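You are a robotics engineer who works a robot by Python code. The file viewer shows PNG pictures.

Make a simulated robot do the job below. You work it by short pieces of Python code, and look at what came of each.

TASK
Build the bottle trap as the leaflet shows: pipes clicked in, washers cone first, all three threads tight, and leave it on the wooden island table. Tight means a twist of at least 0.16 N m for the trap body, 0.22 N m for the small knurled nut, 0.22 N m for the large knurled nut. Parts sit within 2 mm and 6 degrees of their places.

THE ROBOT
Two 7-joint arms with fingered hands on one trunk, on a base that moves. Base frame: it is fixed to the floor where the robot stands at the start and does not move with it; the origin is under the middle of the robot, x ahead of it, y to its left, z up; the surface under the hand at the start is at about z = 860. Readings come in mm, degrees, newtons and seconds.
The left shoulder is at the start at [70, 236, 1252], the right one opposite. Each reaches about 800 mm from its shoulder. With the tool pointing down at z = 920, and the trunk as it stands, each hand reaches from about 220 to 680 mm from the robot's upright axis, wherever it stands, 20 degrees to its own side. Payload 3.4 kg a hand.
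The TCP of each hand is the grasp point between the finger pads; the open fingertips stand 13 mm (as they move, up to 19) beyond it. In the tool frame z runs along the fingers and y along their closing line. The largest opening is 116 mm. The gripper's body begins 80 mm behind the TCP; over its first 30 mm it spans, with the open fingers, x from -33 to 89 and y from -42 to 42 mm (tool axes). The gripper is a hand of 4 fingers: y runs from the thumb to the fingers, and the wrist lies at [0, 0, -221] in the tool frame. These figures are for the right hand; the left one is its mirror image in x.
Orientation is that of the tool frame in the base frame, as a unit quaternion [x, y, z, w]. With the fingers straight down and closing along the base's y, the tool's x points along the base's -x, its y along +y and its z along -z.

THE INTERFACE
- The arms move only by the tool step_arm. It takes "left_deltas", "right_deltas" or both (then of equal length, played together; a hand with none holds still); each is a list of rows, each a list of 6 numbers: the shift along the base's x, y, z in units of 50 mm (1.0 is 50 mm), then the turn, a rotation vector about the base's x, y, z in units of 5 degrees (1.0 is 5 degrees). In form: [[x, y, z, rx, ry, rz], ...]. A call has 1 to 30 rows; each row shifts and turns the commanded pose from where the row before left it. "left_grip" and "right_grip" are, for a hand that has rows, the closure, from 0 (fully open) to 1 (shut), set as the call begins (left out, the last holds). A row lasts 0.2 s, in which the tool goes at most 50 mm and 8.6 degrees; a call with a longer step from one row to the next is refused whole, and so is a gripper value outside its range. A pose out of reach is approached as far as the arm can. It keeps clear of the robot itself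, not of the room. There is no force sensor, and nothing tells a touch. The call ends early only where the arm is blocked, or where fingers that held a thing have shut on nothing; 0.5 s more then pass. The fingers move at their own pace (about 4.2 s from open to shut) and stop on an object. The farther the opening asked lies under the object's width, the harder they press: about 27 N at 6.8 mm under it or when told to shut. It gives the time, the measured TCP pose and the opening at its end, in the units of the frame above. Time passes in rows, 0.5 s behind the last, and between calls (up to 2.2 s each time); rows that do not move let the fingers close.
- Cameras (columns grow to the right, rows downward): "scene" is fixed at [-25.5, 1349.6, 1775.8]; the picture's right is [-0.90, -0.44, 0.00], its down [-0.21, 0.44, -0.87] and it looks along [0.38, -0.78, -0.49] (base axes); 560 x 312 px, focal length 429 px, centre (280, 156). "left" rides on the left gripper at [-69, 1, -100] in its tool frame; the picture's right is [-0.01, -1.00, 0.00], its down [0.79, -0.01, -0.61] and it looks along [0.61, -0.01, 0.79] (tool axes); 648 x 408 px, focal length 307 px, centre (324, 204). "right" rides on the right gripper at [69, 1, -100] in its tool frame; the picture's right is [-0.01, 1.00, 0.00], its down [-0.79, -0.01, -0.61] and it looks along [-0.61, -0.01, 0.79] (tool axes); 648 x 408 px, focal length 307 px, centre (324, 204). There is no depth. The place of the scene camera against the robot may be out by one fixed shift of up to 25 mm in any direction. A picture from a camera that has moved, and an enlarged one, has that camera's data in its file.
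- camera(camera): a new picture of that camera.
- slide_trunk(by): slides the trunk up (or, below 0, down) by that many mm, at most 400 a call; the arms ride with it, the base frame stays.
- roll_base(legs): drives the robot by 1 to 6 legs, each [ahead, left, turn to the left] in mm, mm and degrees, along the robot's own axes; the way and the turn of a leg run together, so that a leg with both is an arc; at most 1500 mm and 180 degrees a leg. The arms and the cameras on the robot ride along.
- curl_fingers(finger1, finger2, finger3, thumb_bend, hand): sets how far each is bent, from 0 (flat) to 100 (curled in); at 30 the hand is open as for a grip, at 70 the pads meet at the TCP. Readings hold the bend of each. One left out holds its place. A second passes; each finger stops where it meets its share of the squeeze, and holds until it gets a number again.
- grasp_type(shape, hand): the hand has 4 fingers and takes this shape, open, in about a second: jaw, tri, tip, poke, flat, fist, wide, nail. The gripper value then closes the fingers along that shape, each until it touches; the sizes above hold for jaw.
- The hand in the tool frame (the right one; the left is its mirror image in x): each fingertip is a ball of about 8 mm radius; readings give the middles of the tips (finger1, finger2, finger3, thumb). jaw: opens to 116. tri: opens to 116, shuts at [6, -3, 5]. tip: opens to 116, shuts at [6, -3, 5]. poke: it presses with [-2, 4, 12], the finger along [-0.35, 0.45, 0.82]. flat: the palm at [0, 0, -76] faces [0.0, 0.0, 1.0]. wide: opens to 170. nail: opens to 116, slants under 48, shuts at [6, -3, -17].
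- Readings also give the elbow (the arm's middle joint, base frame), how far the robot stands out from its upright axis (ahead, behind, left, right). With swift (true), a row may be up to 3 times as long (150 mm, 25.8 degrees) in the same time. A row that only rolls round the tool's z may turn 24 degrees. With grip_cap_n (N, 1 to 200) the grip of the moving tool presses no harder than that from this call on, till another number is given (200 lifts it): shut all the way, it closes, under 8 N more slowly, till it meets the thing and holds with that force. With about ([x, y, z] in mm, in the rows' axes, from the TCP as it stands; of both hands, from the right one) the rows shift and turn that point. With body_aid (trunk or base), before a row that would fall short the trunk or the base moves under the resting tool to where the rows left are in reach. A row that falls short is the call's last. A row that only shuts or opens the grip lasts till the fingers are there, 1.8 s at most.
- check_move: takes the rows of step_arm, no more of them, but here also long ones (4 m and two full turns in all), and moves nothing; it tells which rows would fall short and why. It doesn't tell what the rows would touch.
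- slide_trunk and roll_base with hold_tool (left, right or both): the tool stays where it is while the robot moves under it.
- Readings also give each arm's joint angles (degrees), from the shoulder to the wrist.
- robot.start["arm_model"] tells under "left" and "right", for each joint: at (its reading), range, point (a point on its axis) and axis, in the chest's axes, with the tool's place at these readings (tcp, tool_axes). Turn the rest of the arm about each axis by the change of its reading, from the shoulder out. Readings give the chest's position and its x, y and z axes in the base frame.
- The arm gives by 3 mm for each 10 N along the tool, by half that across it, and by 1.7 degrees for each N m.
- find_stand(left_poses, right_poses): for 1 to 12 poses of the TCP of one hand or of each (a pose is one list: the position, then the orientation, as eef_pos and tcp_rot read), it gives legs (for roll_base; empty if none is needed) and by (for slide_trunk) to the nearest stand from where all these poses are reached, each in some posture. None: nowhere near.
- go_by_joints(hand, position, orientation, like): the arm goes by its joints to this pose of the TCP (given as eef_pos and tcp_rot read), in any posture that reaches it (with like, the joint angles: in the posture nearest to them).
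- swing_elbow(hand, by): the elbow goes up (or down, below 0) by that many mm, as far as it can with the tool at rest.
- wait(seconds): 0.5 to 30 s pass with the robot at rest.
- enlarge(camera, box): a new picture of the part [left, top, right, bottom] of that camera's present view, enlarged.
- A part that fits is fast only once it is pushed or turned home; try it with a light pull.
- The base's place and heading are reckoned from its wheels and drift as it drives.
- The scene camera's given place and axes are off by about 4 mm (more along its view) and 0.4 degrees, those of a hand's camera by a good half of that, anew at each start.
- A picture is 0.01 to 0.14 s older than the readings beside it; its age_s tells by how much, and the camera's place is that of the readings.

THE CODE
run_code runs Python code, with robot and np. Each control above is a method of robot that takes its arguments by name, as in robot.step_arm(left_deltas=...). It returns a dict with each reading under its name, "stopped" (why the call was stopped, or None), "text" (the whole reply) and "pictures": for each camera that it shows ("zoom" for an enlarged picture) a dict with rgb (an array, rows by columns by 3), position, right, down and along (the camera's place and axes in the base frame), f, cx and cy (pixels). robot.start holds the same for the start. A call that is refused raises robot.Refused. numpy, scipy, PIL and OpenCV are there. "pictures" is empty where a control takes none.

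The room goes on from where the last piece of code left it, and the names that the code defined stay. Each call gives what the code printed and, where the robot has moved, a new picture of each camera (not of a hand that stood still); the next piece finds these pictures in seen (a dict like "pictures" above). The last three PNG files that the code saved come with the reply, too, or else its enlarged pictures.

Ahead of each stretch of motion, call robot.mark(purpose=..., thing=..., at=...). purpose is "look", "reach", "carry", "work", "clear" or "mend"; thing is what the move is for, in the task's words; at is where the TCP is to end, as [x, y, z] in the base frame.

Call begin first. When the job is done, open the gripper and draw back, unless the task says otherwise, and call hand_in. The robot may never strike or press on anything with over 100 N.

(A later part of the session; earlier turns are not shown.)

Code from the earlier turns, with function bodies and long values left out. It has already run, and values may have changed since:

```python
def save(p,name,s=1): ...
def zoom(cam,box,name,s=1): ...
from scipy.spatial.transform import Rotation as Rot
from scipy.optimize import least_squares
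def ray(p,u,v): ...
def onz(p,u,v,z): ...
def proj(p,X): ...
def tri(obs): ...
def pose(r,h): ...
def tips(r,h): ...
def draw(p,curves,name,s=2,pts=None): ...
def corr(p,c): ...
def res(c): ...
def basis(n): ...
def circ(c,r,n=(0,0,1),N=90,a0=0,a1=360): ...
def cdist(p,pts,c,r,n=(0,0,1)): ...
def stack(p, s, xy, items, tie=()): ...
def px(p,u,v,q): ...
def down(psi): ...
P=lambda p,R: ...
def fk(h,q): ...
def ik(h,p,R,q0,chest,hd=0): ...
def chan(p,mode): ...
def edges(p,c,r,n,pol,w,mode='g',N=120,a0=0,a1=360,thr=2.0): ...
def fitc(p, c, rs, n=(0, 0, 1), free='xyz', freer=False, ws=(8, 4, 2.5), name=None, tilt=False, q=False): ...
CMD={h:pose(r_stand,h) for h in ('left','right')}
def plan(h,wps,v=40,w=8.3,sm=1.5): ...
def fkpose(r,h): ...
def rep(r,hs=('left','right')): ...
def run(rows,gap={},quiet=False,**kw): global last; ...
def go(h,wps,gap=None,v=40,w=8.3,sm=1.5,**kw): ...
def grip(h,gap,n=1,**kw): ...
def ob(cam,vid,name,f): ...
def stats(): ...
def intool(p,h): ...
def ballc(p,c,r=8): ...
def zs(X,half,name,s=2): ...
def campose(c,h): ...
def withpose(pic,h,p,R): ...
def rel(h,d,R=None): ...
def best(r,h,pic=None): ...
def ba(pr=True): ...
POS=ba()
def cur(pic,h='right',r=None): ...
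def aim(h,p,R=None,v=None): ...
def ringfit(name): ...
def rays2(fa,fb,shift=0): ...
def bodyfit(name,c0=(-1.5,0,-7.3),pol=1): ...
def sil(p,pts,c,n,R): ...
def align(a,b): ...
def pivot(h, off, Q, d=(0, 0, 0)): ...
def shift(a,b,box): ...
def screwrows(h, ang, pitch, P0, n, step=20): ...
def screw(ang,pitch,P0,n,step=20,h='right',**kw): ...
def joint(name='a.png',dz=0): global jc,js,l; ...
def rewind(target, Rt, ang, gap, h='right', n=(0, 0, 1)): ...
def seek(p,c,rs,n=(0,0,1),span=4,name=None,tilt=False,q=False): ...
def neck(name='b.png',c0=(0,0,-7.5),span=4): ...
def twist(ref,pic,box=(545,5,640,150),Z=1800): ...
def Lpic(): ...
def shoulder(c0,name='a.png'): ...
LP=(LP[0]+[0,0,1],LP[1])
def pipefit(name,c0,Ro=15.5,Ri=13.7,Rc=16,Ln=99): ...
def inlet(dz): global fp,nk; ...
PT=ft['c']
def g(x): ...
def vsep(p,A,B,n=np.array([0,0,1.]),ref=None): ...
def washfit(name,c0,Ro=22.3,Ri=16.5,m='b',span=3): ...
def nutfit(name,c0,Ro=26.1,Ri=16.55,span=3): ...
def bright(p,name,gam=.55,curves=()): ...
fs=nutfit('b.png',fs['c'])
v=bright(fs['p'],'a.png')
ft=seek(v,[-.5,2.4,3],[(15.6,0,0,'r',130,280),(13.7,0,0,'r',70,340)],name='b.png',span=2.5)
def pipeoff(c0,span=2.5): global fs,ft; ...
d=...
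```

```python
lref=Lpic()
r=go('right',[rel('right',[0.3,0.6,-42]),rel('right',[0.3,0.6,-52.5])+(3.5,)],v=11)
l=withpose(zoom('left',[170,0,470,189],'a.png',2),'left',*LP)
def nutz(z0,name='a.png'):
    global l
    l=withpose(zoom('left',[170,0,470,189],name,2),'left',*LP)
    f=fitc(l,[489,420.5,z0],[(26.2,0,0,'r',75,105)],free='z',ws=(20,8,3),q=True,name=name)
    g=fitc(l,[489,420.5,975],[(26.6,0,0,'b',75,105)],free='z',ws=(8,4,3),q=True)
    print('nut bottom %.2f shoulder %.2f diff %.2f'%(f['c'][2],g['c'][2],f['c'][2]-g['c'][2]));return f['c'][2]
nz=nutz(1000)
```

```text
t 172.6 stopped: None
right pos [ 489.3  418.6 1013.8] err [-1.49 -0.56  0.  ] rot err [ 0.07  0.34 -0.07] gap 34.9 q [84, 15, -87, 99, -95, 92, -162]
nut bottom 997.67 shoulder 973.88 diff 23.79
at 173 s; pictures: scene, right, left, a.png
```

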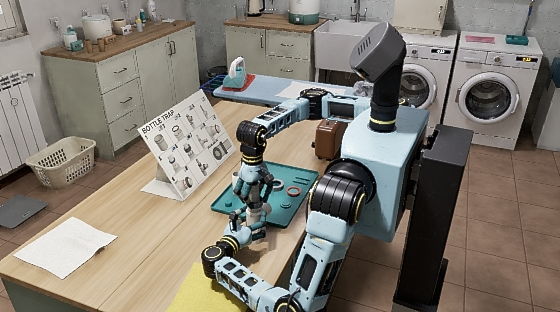

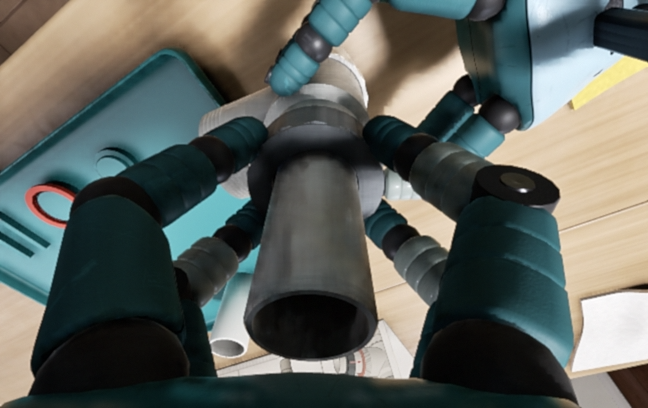

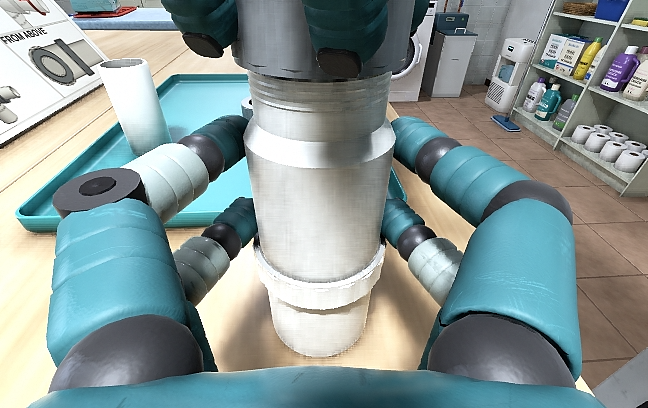

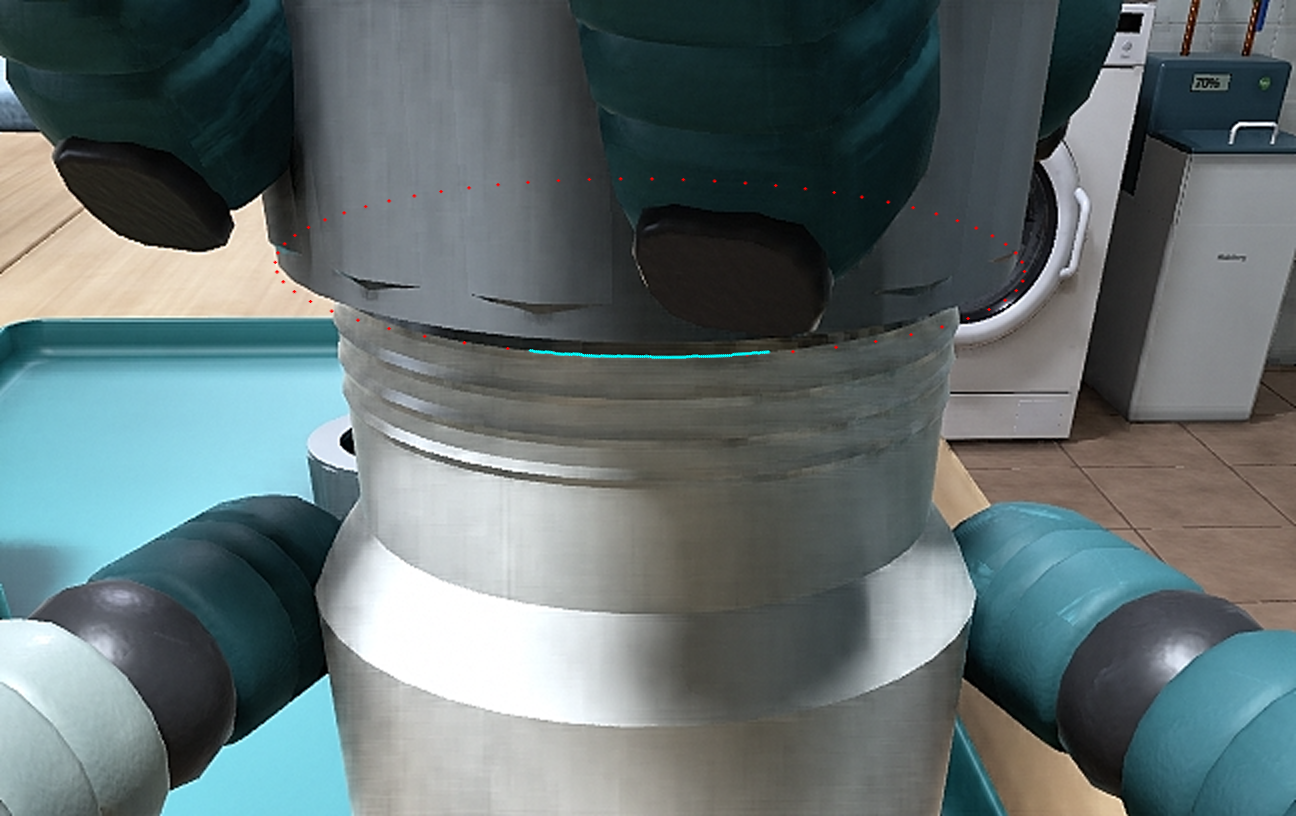

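```python
robot.mark(purpose='work',thing='small knurled nut',at=[489,420,1006])
r=go('right',[rel('right',[0,0,-4])],v=2);nz=nutz(996.5)
```

```text
t 174.1 stopped: None
right pos [ 488.6  420.  1012.2] err [-2.19  0.84  2.4 ] rot err [ 0.07  0.34 -0.07] gap 35.1 q [84, 15, -87, 100, -96, 92, -162]
nut bottom 997.63 shoulder 973.84 diff 23.79
at 174 s; pictures: scene, left, a.png
```

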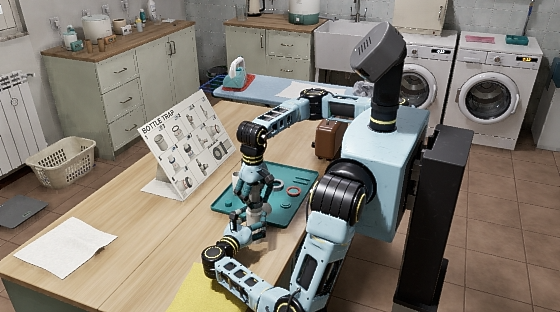

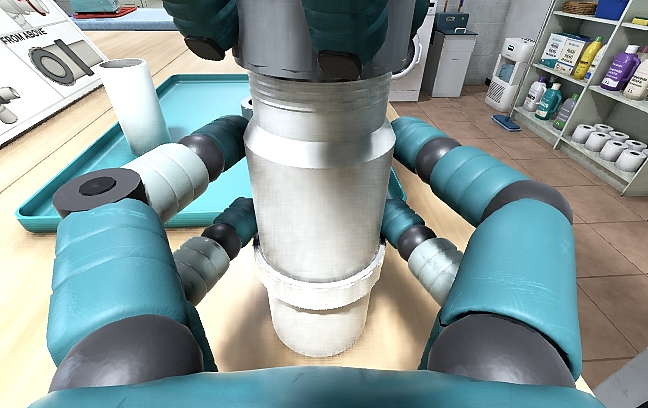

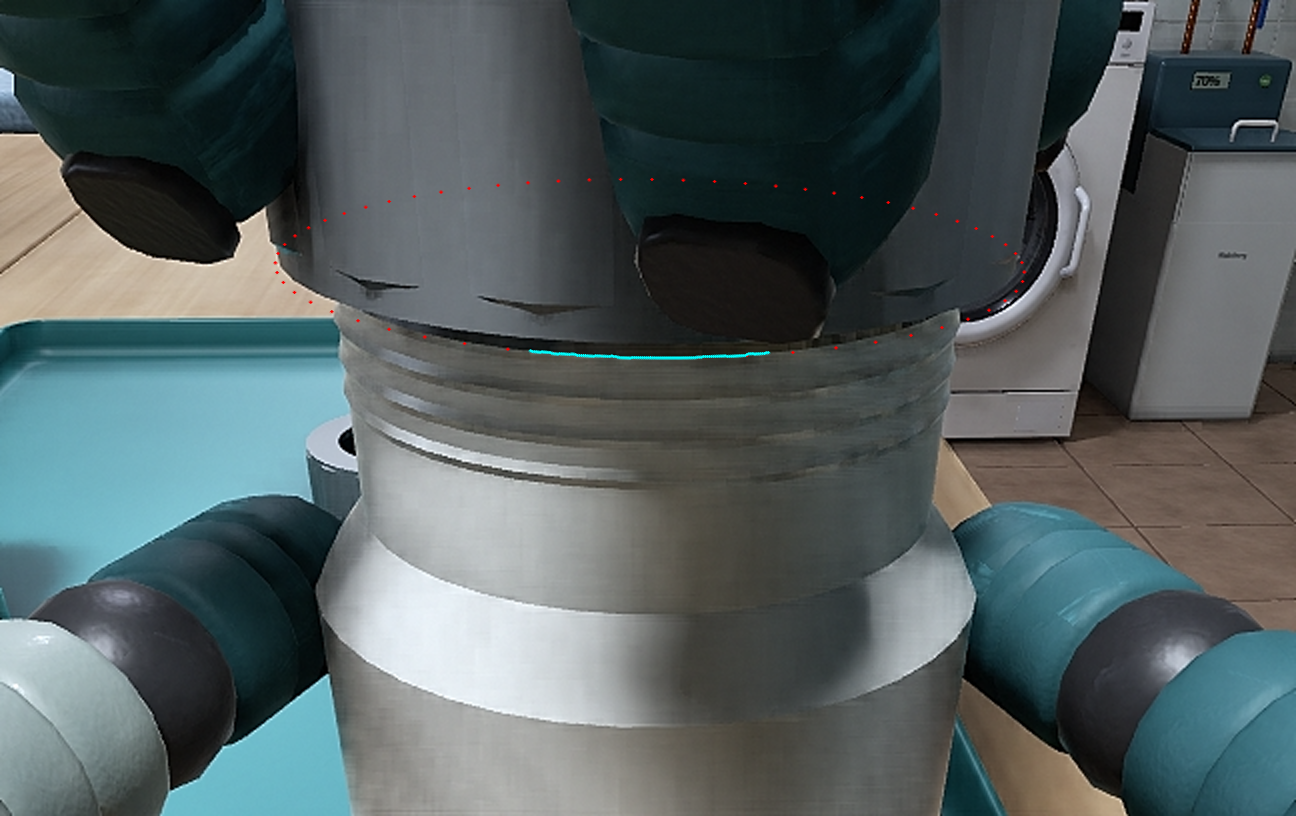

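```python
AN=np.array([0,0,1.])
r=screw(325,1.2,CMD['right'][0].copy(),AN);nz=nutz(996);twist(lref,Lpic())
assert nz<997
r=rewind(CMD['right'][0]+[0,0,3.5],None,325,50);nz=nutz(nz,'b.png');twist(lref,Lpic())
```

```text
t 178.3 stopped: None
right pos [ 488.7  419.9 1011.1] err [-2.09  0.74  2.38] rot err [ 0.12 -0.1   0.1 ] gap 35.9 q [70, 13, -74, 100, -108, 104, 160]
nut bottom 995.28 shoulder 973.95 diff 21.33
yaw -0.053 deg = 0.031 Nm clockwise; elev -0.011
t 183.5 stopped: None
right pos [ 487.9  418.4 1010.7] err [-2.89 -0.76 -1.52] rot err [ 0.   -0.    0.04] gap 50.7 q [85, 16, -89, 100, -95, 91, -162]
nut bottom 993.59 shoulder 973.82 diff 19.77
yaw 0.000 deg = -0.000 Nm clockwise; elev 0.002
at 183 s; pictures: scene, right, left, a.png, b.png
```

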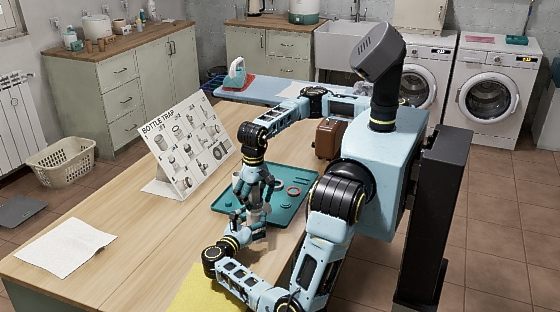

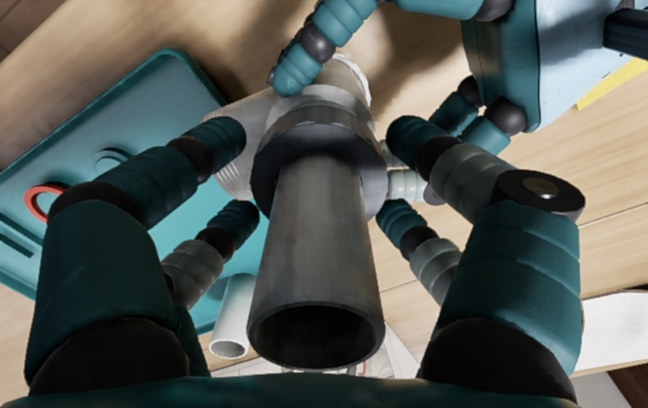

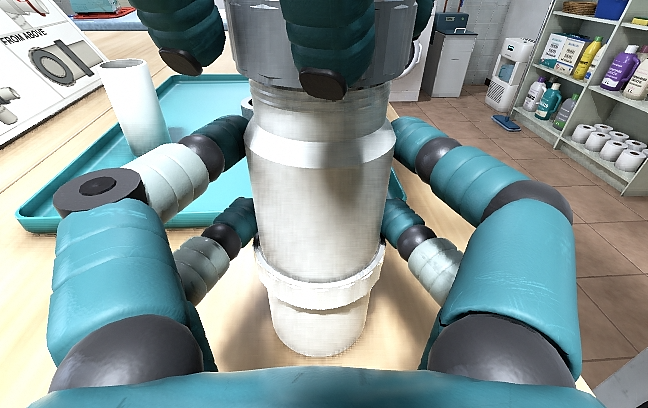

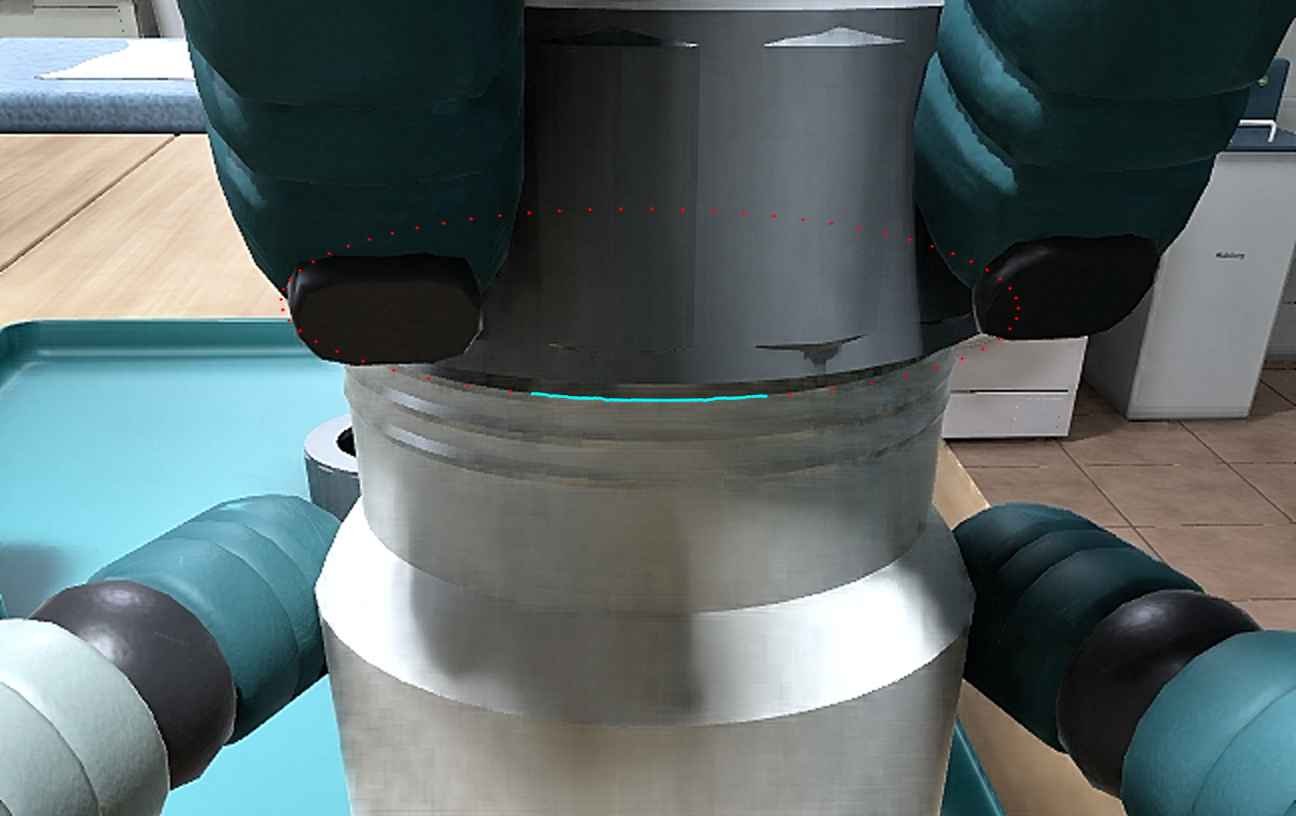

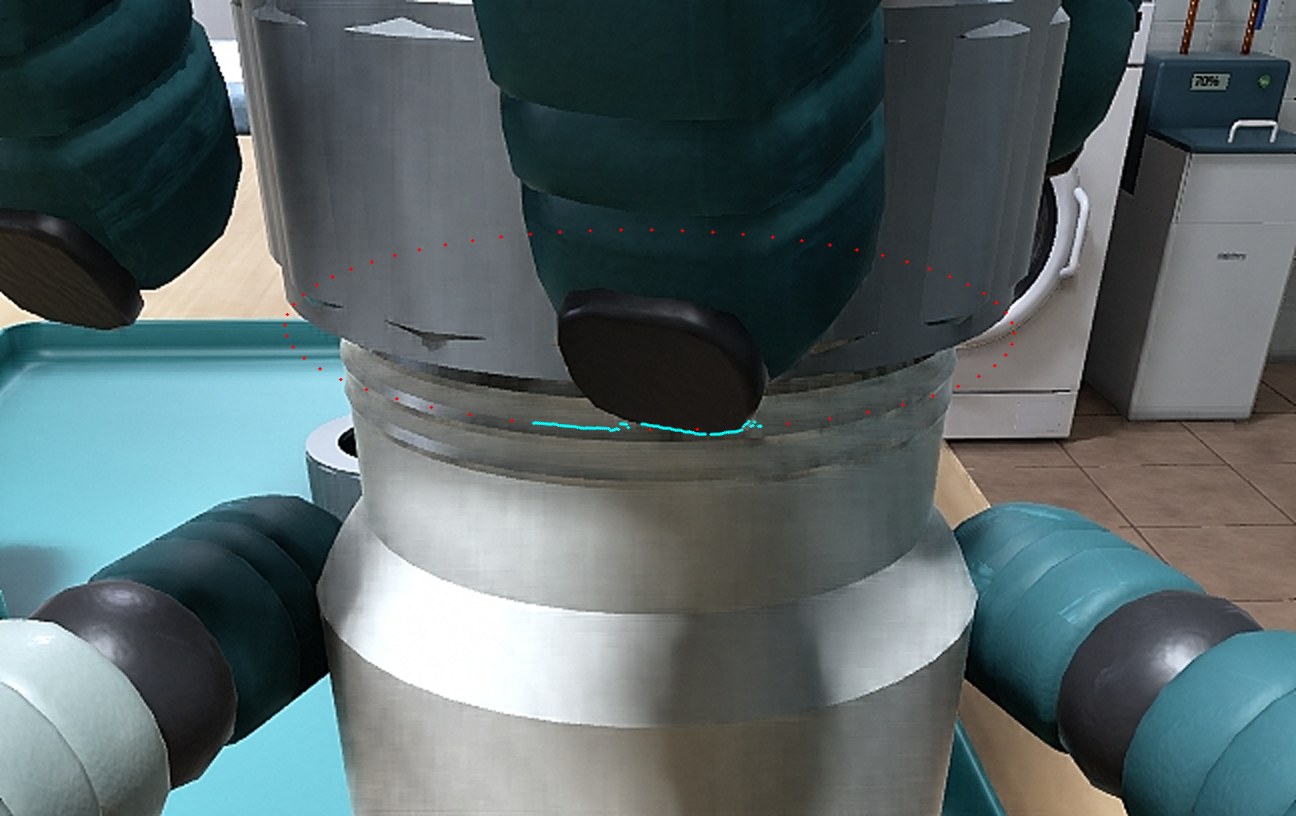

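```python
def stroke(a,pitch,n,step=20,hold=5,**kw): return run({'right':[[0.]*6]*hold+screwrows('right',a,pitch,CMD['right'][0].copy(),n,step)},{'right':0},**kw)
def nuttop(name='a.png'):
    l=withpose(zoom('left',[170,0,470,189],name,2),'left',*LP)
    draw(l,[np.array([[489,420.5+26.2,z] for z in (990,995,1000,1005,1010)])],name)
lref=Lpic()
r=stroke(315,2.5,AN);tq=twist(lref,Lpic());nuttop('a.png');assert tq<.12
r=rewind(CMD['right'][0]+[0,0,.7],None,315,50)
r=stroke(315,2.5,AN);tq=twist(lref,Lpic());nuttop('b.png')
```

```text
t 189.3 stopped: None
right pos [ 489.2  418.5 1009.3] err [-1.59 -0.66 -0.73] rot err [ 0.13 -0.09  0.04] gap 36.0 q [73, 14, -77, 100, -105, 101, 151]
yaw -0.062 deg = 0.037 Nm clockwise; elev -0.019
t 194.1 stopped: None
right pos [ 489.2  417.4 1011.2] err [-1.59 -1.76  0.47] rot err [ 0.2  -0.16 -0.07] gap 51.0 q [86, 16, -89, 100, -94, 90, -162]
t 200.0 stopped: None
right pos [ 489.7  420.  1007.3] err [-1.09  0.84 -1.24] rot err [ 0.13 -0.09 -0.08] gap 35.1 q [73, 14, -77, 100, -105, 101, 151]
yaw -0.050 deg = 0.030 Nm clockwise; elev -0.055
at 200 s; pictures: scene, right, left, a.png, b.png
```

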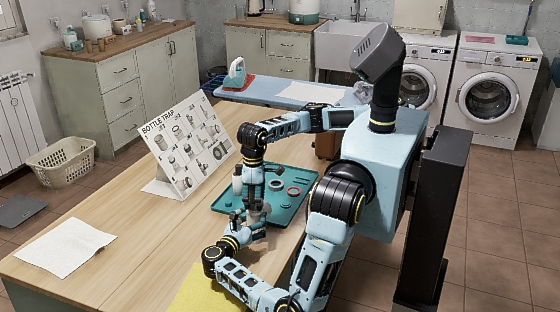

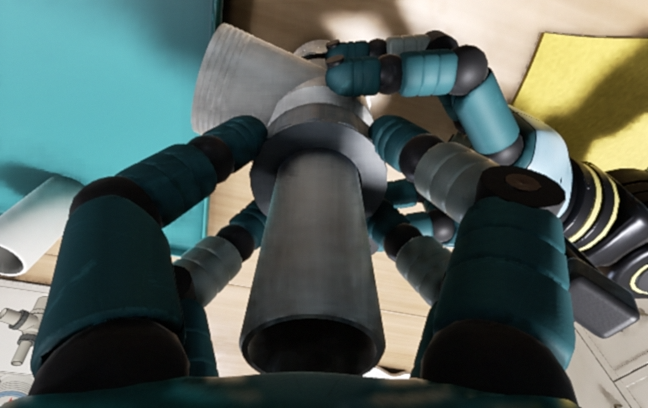

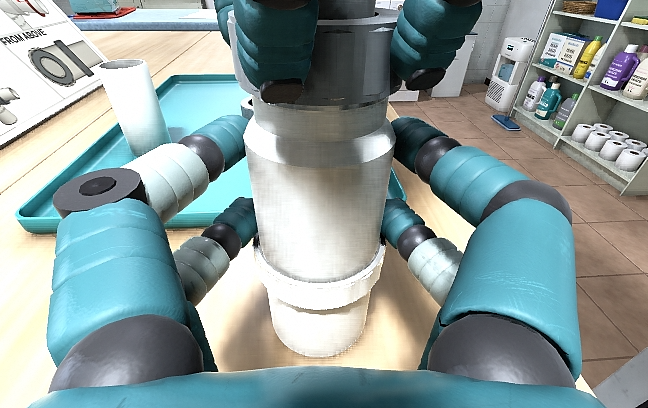

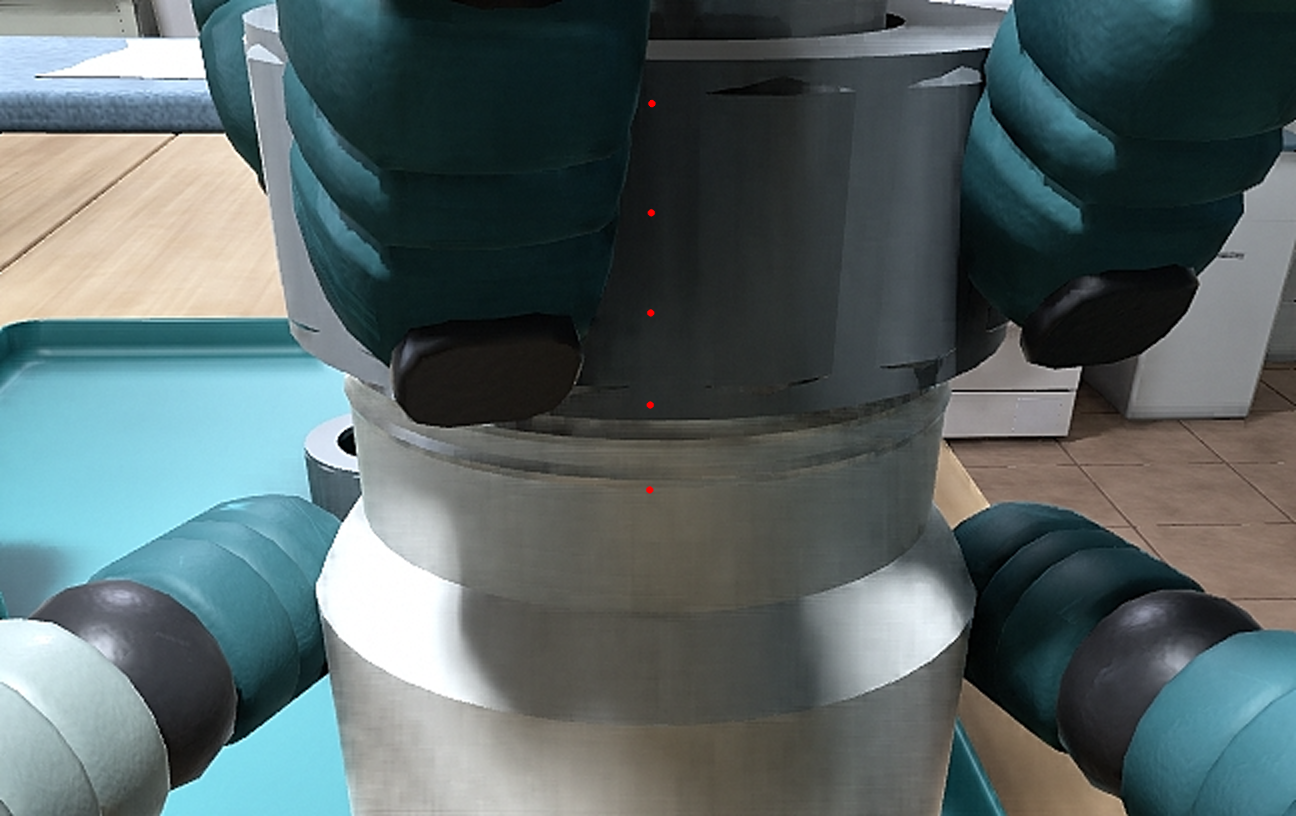

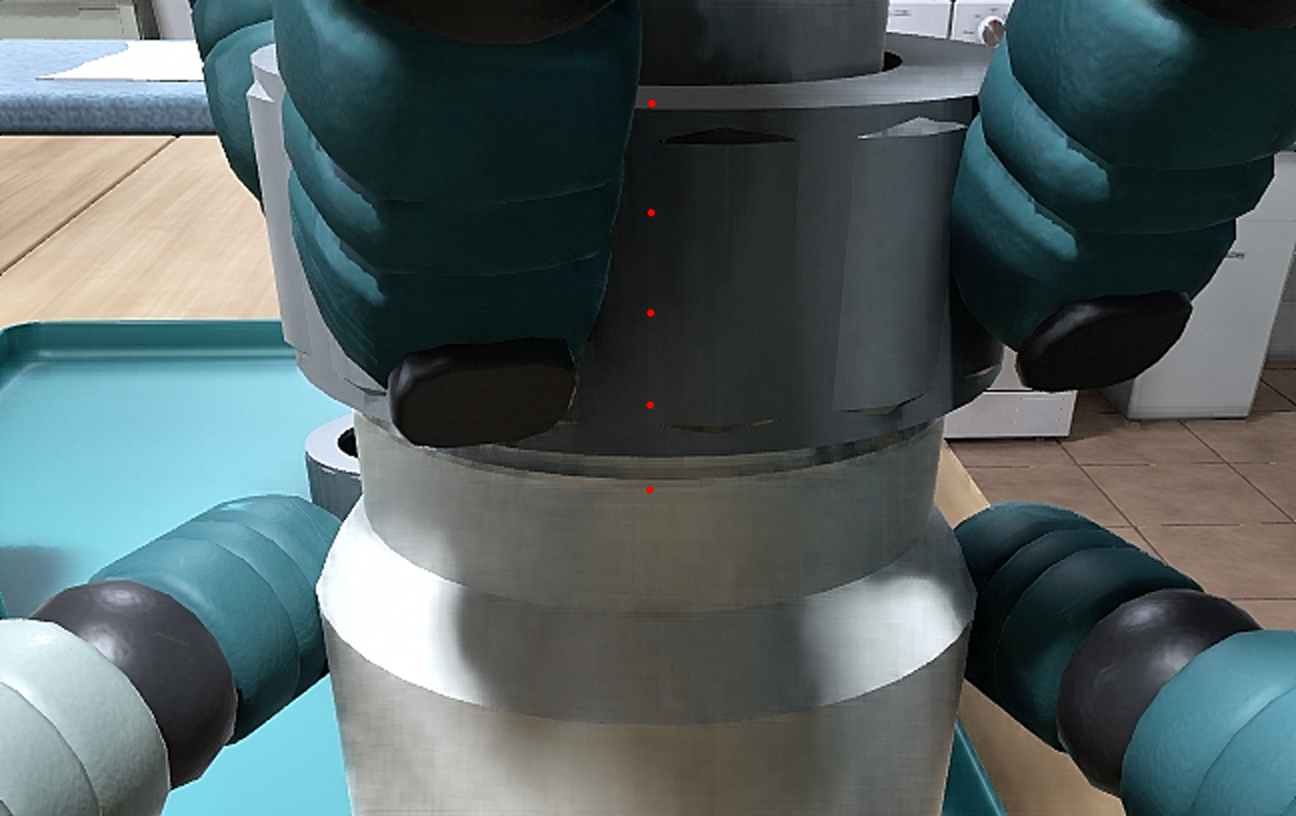

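```python
r=rewind(CMD['right'][0]+[0,0,.3],None,290,50);lref=Lpic();e0=np.degrees((pose(r,'right')[1]*CMD['right'][1].inv()).as_rotvec())
r=stroke(105,2.5,AN,grip_cap_n=14);tq=twist(lref,Lpic());tot=105
while tq<.12 and tot<260:
    r=screw(20,2.5,CMD['right'][0].copy(),AN,step=10,quiet=True);tot+=20;tq=twist(lref,Lpic());print(tot,r['right_finger_gap'])
rep(r);nuttop('a.png')
```

```text
t 204.6 stopped: None
right pos [ 490.   420.  1007.7] err [-0.79  0.84 -1.14] rot err [-0.15 -0.31  0.1 ] gap 50.7 q [85, 16, -89, 100, -95, 91, -137]
t 208.4 stopped: None
right pos [ 488.2  418.7 1007.5] err [-2.59 -0.46 -0.61] rot err [-0.05  0.22 -0.29] gap 37.2 q [82, 15, -86, 100, -98, 94, -32]
yaw -0.041 deg = 0.024 Nm clockwise; elev 0.138
yaw -0.070 deg = 0.041 Nm clockwise; elev 0.151
125 37.2
yaw -0.274 deg = 0.161 Nm clockwise; elev 0.119
145 37.2
t 210.7 stopped: None
left pos [488.9 424.1 951.8] err [-1.1 -0.9  1.3] rot err [ 0.11  0.46 -0.57] gap 47.7 q [2, 22, -19, 92, 112, -71, -3]
right pos [ 487.9  418.8 1007.4] err [-2.89 -0.36 -0.43] rot err [0.06 0.45 0.64] gap 37.2 q [80, 15, -84, 100, -98, 95, 7]
at 211 s; pictures: scene, right, left, a.png
```

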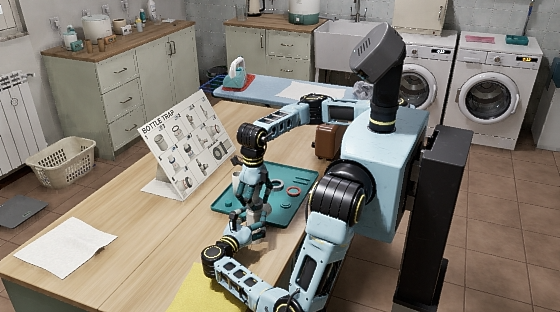

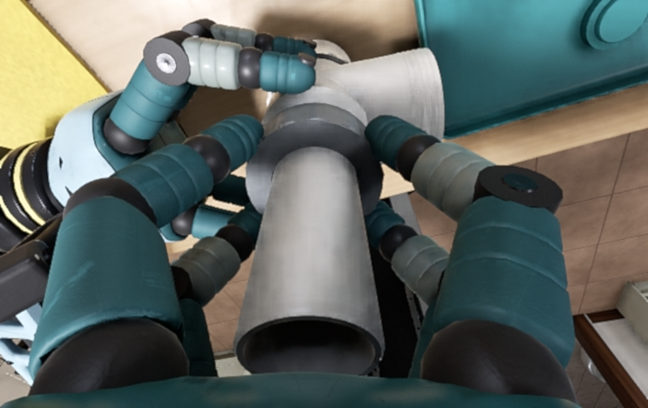

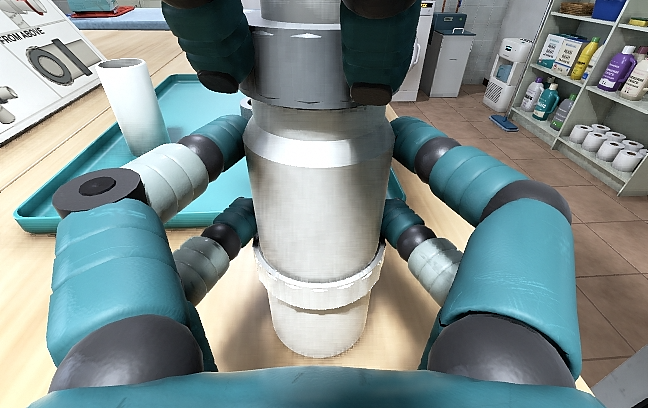

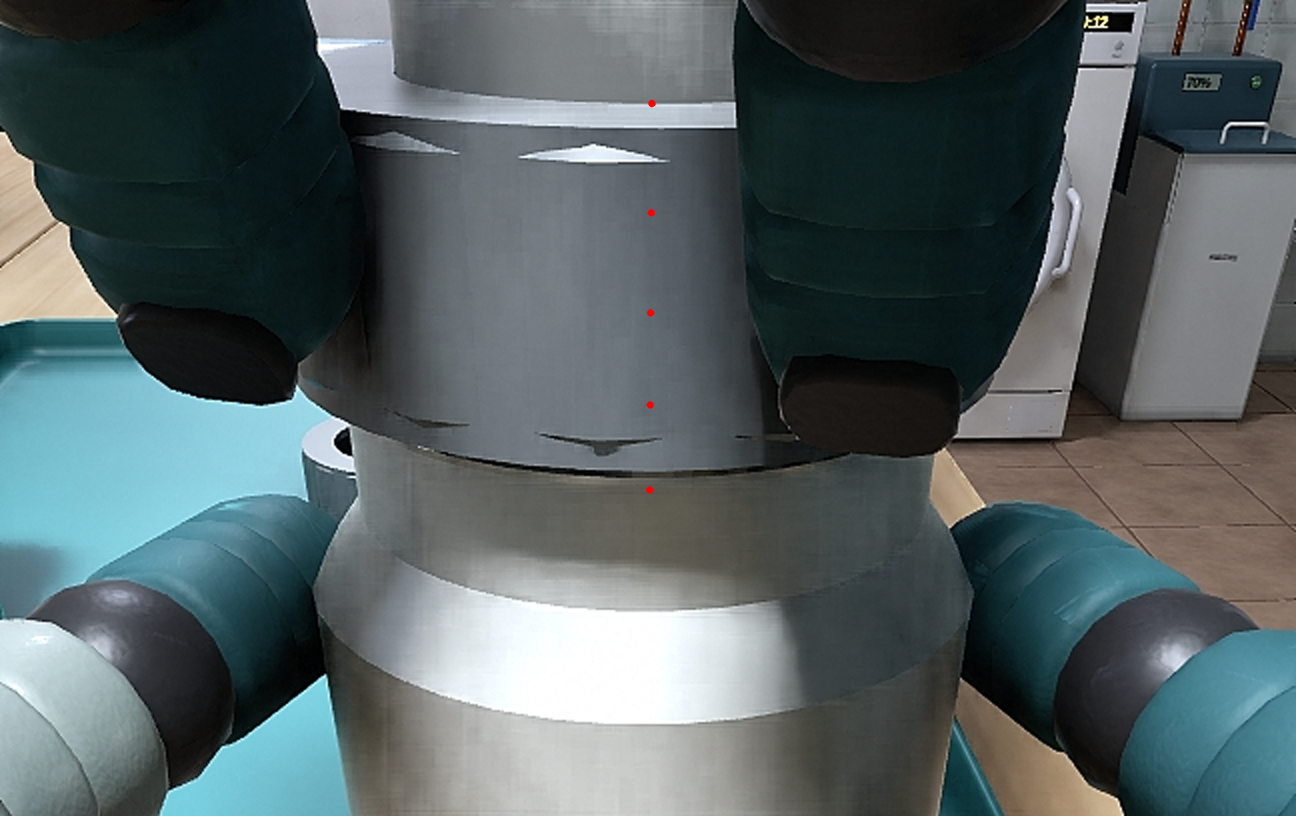

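```python
r=screw(14,2.5,CMD['right'][0].copy(),AN,step=5);tq=twist(lref,Lpic());nuttop('a.png')
if tq<.35:
    r=screw(9,2.5,CMD['right'][0].copy(),AN,step=4);tq=twist(lref,Lpic());nuttop('b.png')
```

```text
t 212.0 stopped: None
right pos [ 487.7  418.9 1007.4] err [-3.09 -0.26 -0.34] rot err [0.11 0.44 0.98] gap 36.7 q [80, 15, -84, 100, -99, 95, 21]
yaw -0.795 deg = 0.468 Nm clockwise; elev 0.132
at 212 s; pictures: scene, right, a.png
```

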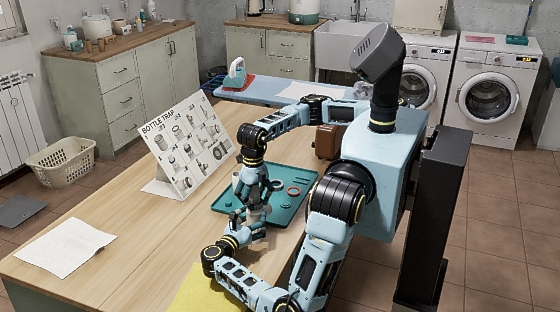

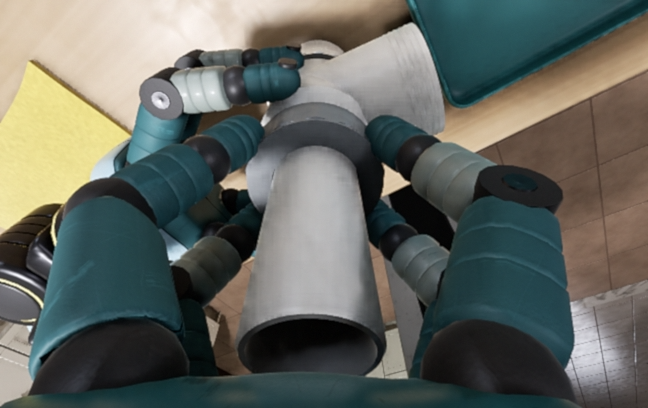

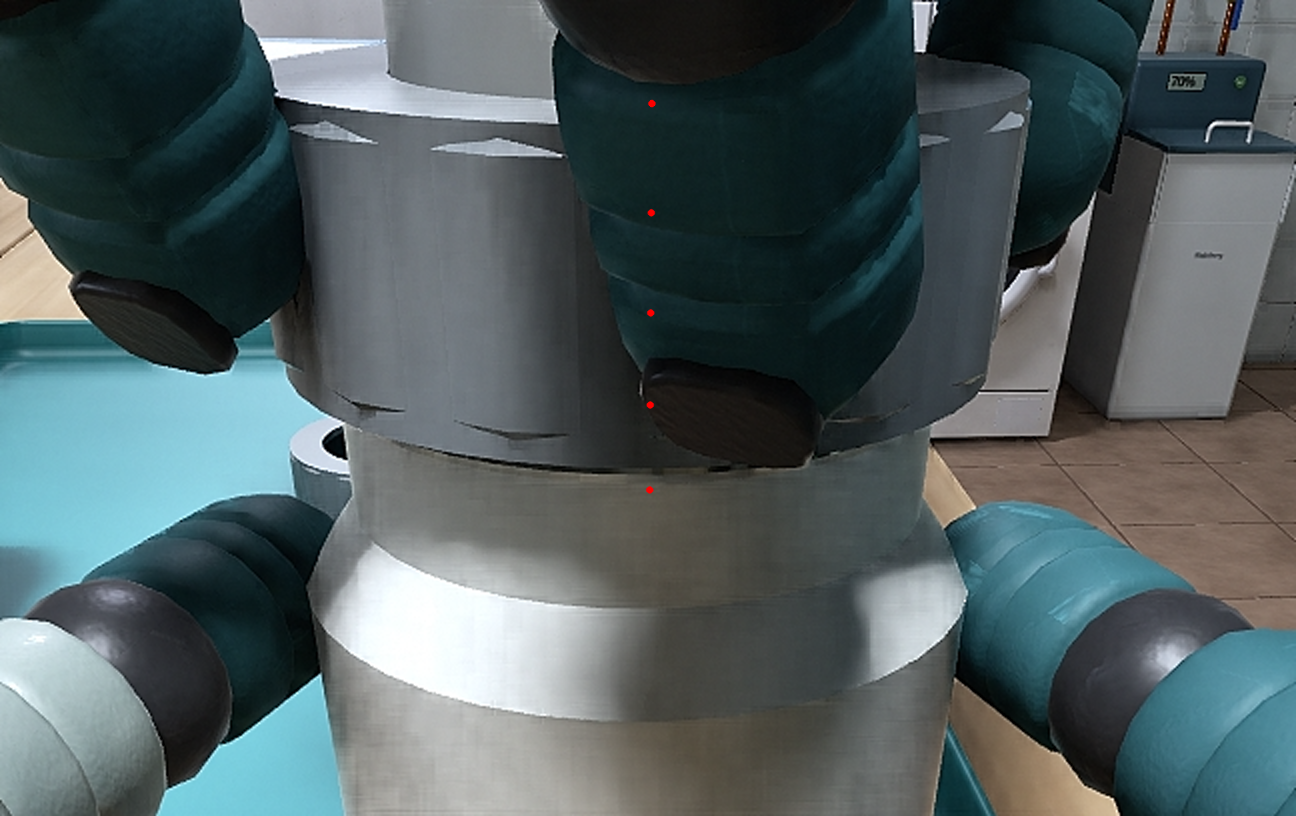

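```python
robot.mark(purpose='clear',thing='small knurled nut',at=[489,420,1103])
r=run({'right':[[0.]*6]*3+plan('right',[rel('right',[0,0,95],down(175))],v=28)},{'right':50},quiet=True);twist(lref,Lpic())
vH=cur(zoom('right',[190,40,450,204],'a.png',2));nuttop('c.png')
robot.mark(purpose='reach',thing='outlet pipe',at=[667,227,930])
r=go('right',[([545,360,1105],down(180)),([665,232,1025],None),([669.4,227,1010],None),([669.4,227,983],None,15)],gap=40,v=40)
v=cur(zoom('right',[190,40,450,204],'b.png',2));print(best(r,'right',v)[0])
fp=seek(v,POS['p2'],[(19.5,0,1,'r'),(17.7,0,-1,'r')],name='b.png')
```

```text
yaw -0.004 deg = 0.002 Nm clockwise; elev 0.014
t 217.5 stopped: None
right pos [667.  226.3 983.4] err [-2.4 -0.7  0.4] rot err [-0.11  0.11 -0.23] gap 39.4 q [81, 27, -84, 65, -98, 89, -53]
[666.35 225.49 983.07]
c [667.49 227.57 950.29] r [19.5 17.7]  pts [72, 111] med 0.23
at 217 s; pictures: scene, right, left, a.png, c.png, b.png
```

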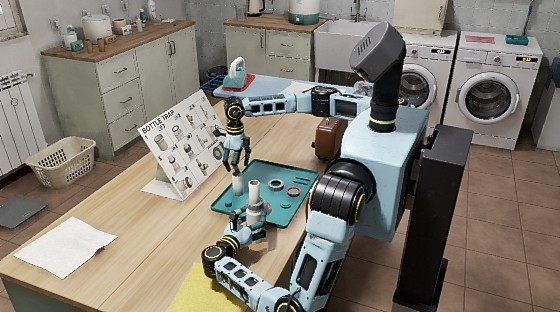

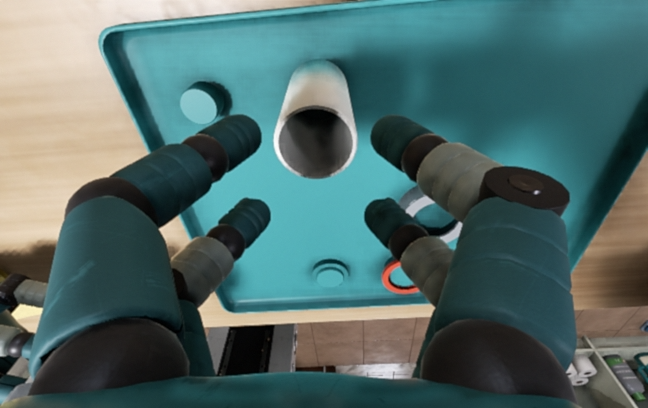

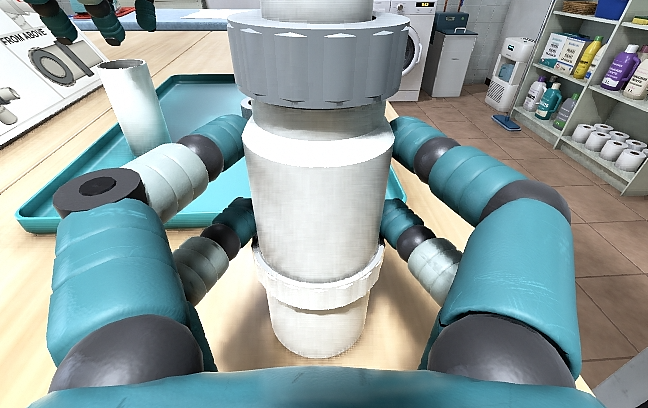

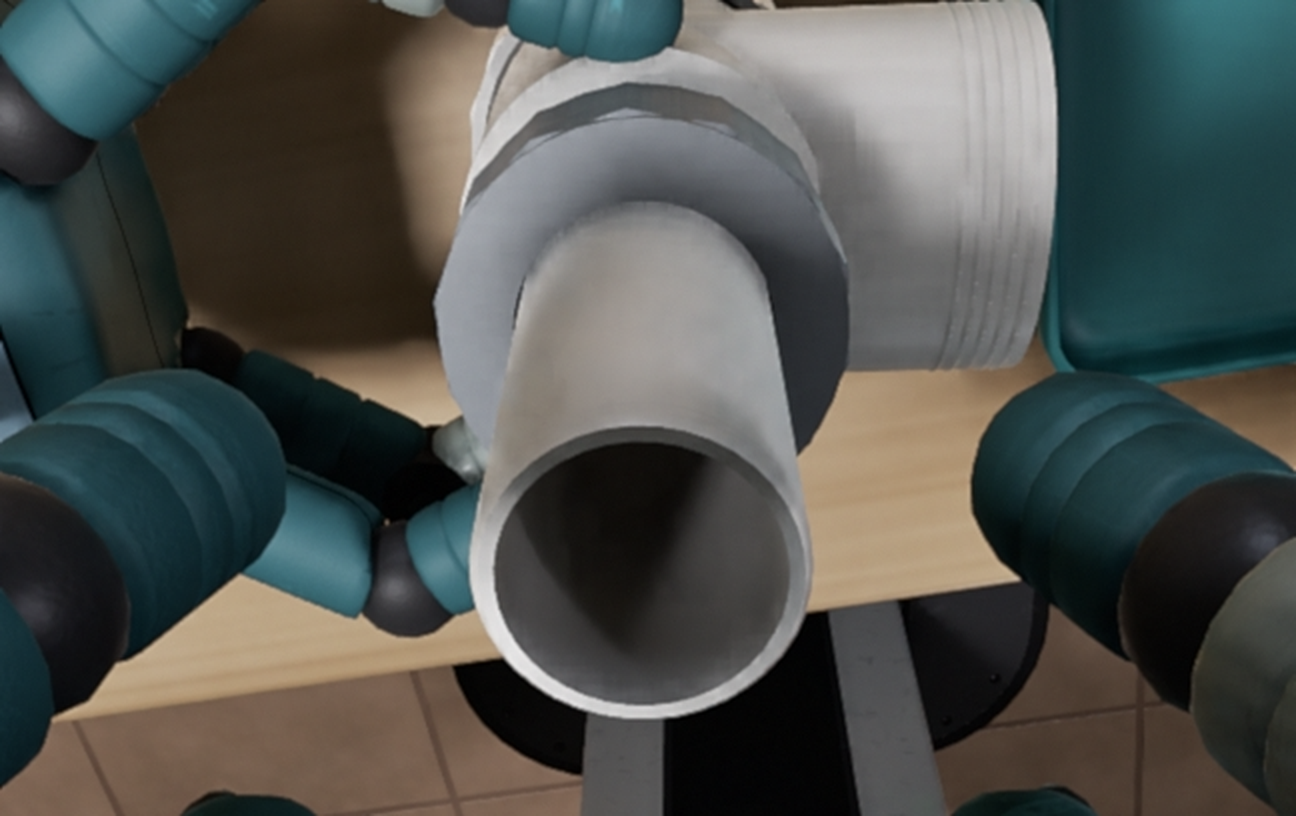

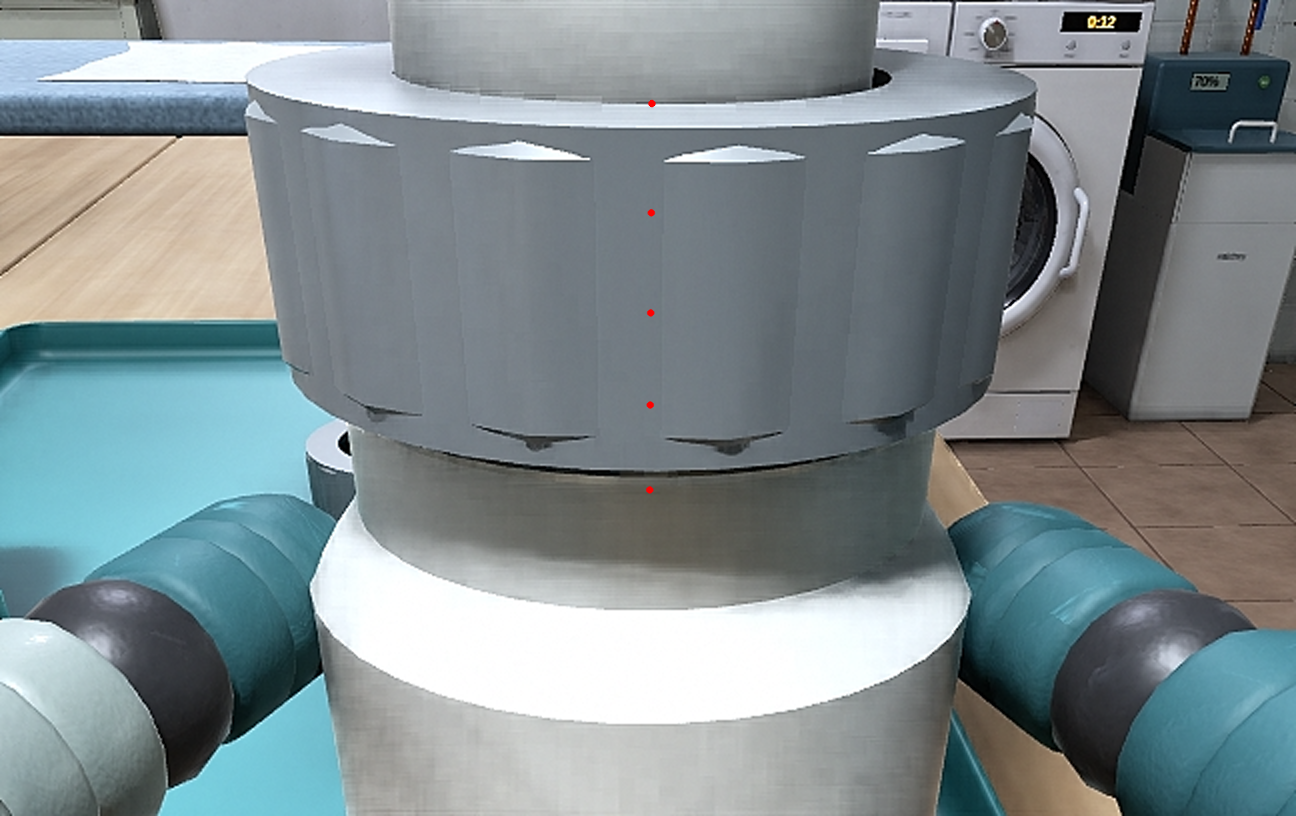

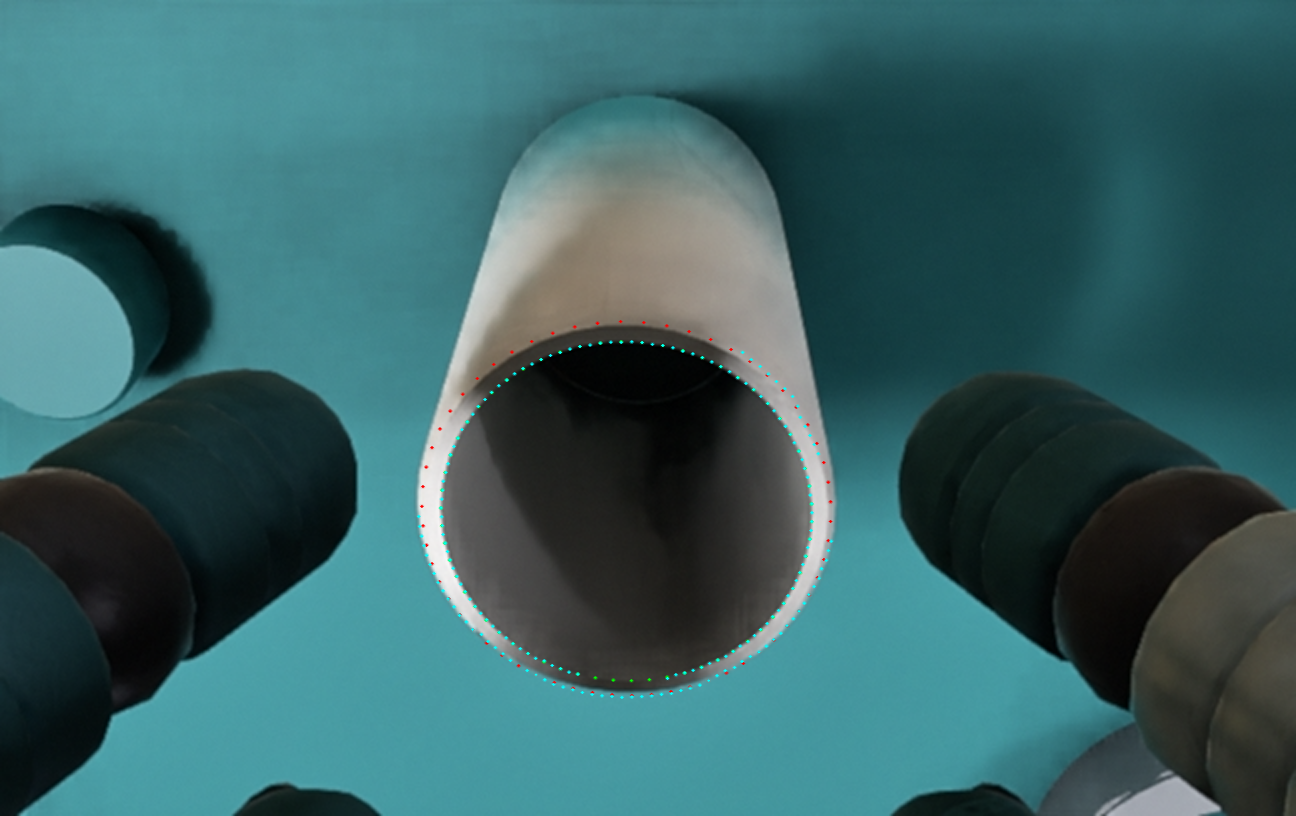

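```python
ft=seek(vH,PT,[(15.5,0,0,'r'),(13.7,0,0,'r')]);fnn=seek(vH,[489,420,1010],[(26.2,0,0,'r',-110,110)])
def g(x):
    n=np.array([np.cos(np.radians(x[0])),np.sin(np.radians(x[0])),0]);o=np.array([x[2],fnn['c'][1],951.6])
    return np.concatenate([sil(vH,np.array([(790,9),(930,3),(850,371),(935,369)])/2,o,n,26.5),cdist(vH,np.array([(1040,10),(1054,80),(1057,170),(1045,290),(1022,358)])/2,o+x[1]*n,26.3,n),[(x[2]-489)*1.]])
so=least_squares(g,[-90,58,489]);print(so.x,so.fun)
r=go('right',[aim('right',[667.4,227.2,927])],v=16)
r=grip('right',0,grip_cap_n=16);print(r['right_fingertips'])
fp=pipefit('a.png',[0,0,-23.5],19.5,17.7,20,84)
RW=Rot.from_euler('x',90,degrees=True)*down(180);print(RW.as_matrix().round(2))
wps=[rel('right',[0,0,45])+(22,),([600,215,1010],Rot.from_euler('x',40,degrees=True)*down(180)),([491,250,1001.5],RW),([491,290,1001.5],RW,14)]
print(robot.check_move(right_deltas=plan('right',wps,v=36))['text'])
q=np.array(r['right_joint angles']);ch=np.array([89,407.5,1251])
for w_ in wps[1:]+[([491,355,1001.5],RW)]:
    q,e,el=ik('right',w_[0],w_[1],q,ch,-1);print(q,e,el)
```

```text
c [ 488.96  418.7  1075.  ] r [15.5 13.7]  pts [78, 118] med 0.26
c [ 487.79  419.5  1008.91] r [26.2]  pts [113] med 0.31
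[-93.31  57.64 488.21] [-0.42 -0.44 -0.71 -0.18 -0.5  -0.26  0.47  0.5  -0.31 -0.79]
t 219.1 stopped: None
right pos [669.4 227.3 926.7] err [-0.5  -0.85 -0.28] rot err [-0.11  0.11 -0.23] gap 39.4 q [76, 25, -86, 61, -100, 82, -55]
t 220.6 stopped: None
right pos [669.5 227.1 926.7] err [-0.4  -1.05 -0.28] rot err [ 0.    0.11 -0.23] gap 18.7 q [76, 25, -86, 61, -100, 82, -55]
[[19.2, 17.7, 3.7], [-18.7, 17.7, 3.9], [-19.4, -16.1, 4.9], [19.0, -14.3, 4.0]]
c [ -0.51   1.12 -24.4 ] r [19.5 17.7 20. ] ('n', [0.006, -0.004, 1.0]) pts [96, 109, 120] med 0.25
[[ 1. -0.  0.]
 [-0. -0.  1.]
 [-0. -1. -0.]]
every row is in reach
right fingertips at the last pose, as now bent (base frame): [[508.0, 294.0, 983.0], [470.0, 294.0, 983.0], [470.0, 295.0, 1017.0], [508.0, 294.0, 1016.0]]
[ 65.43  54.35 -68.37  85.05 -67.3   73.17 -68.55] 0.011311018715895448 [ 316.99  -40.49 1185.64]
[  33.     64.09  -63.25   91.47  -13.03   66.46 -116.99] 0.012489025893597175 [ 236.04  -67.15 1138.56]
[  33.46   60.76  -64.03   94.81  -14.96   60.16 -115.59] 0.0015188643767135239 [ 244.3   -58.52 1127.8 ]
[  34.88   53.75  -66.07   97.85  -18.88   50.69 -112.83] 0.0020698751172944763 [ 262.31  -37.81 1107.79]
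at 221 s; pictures: scene, right, left, a.png
```

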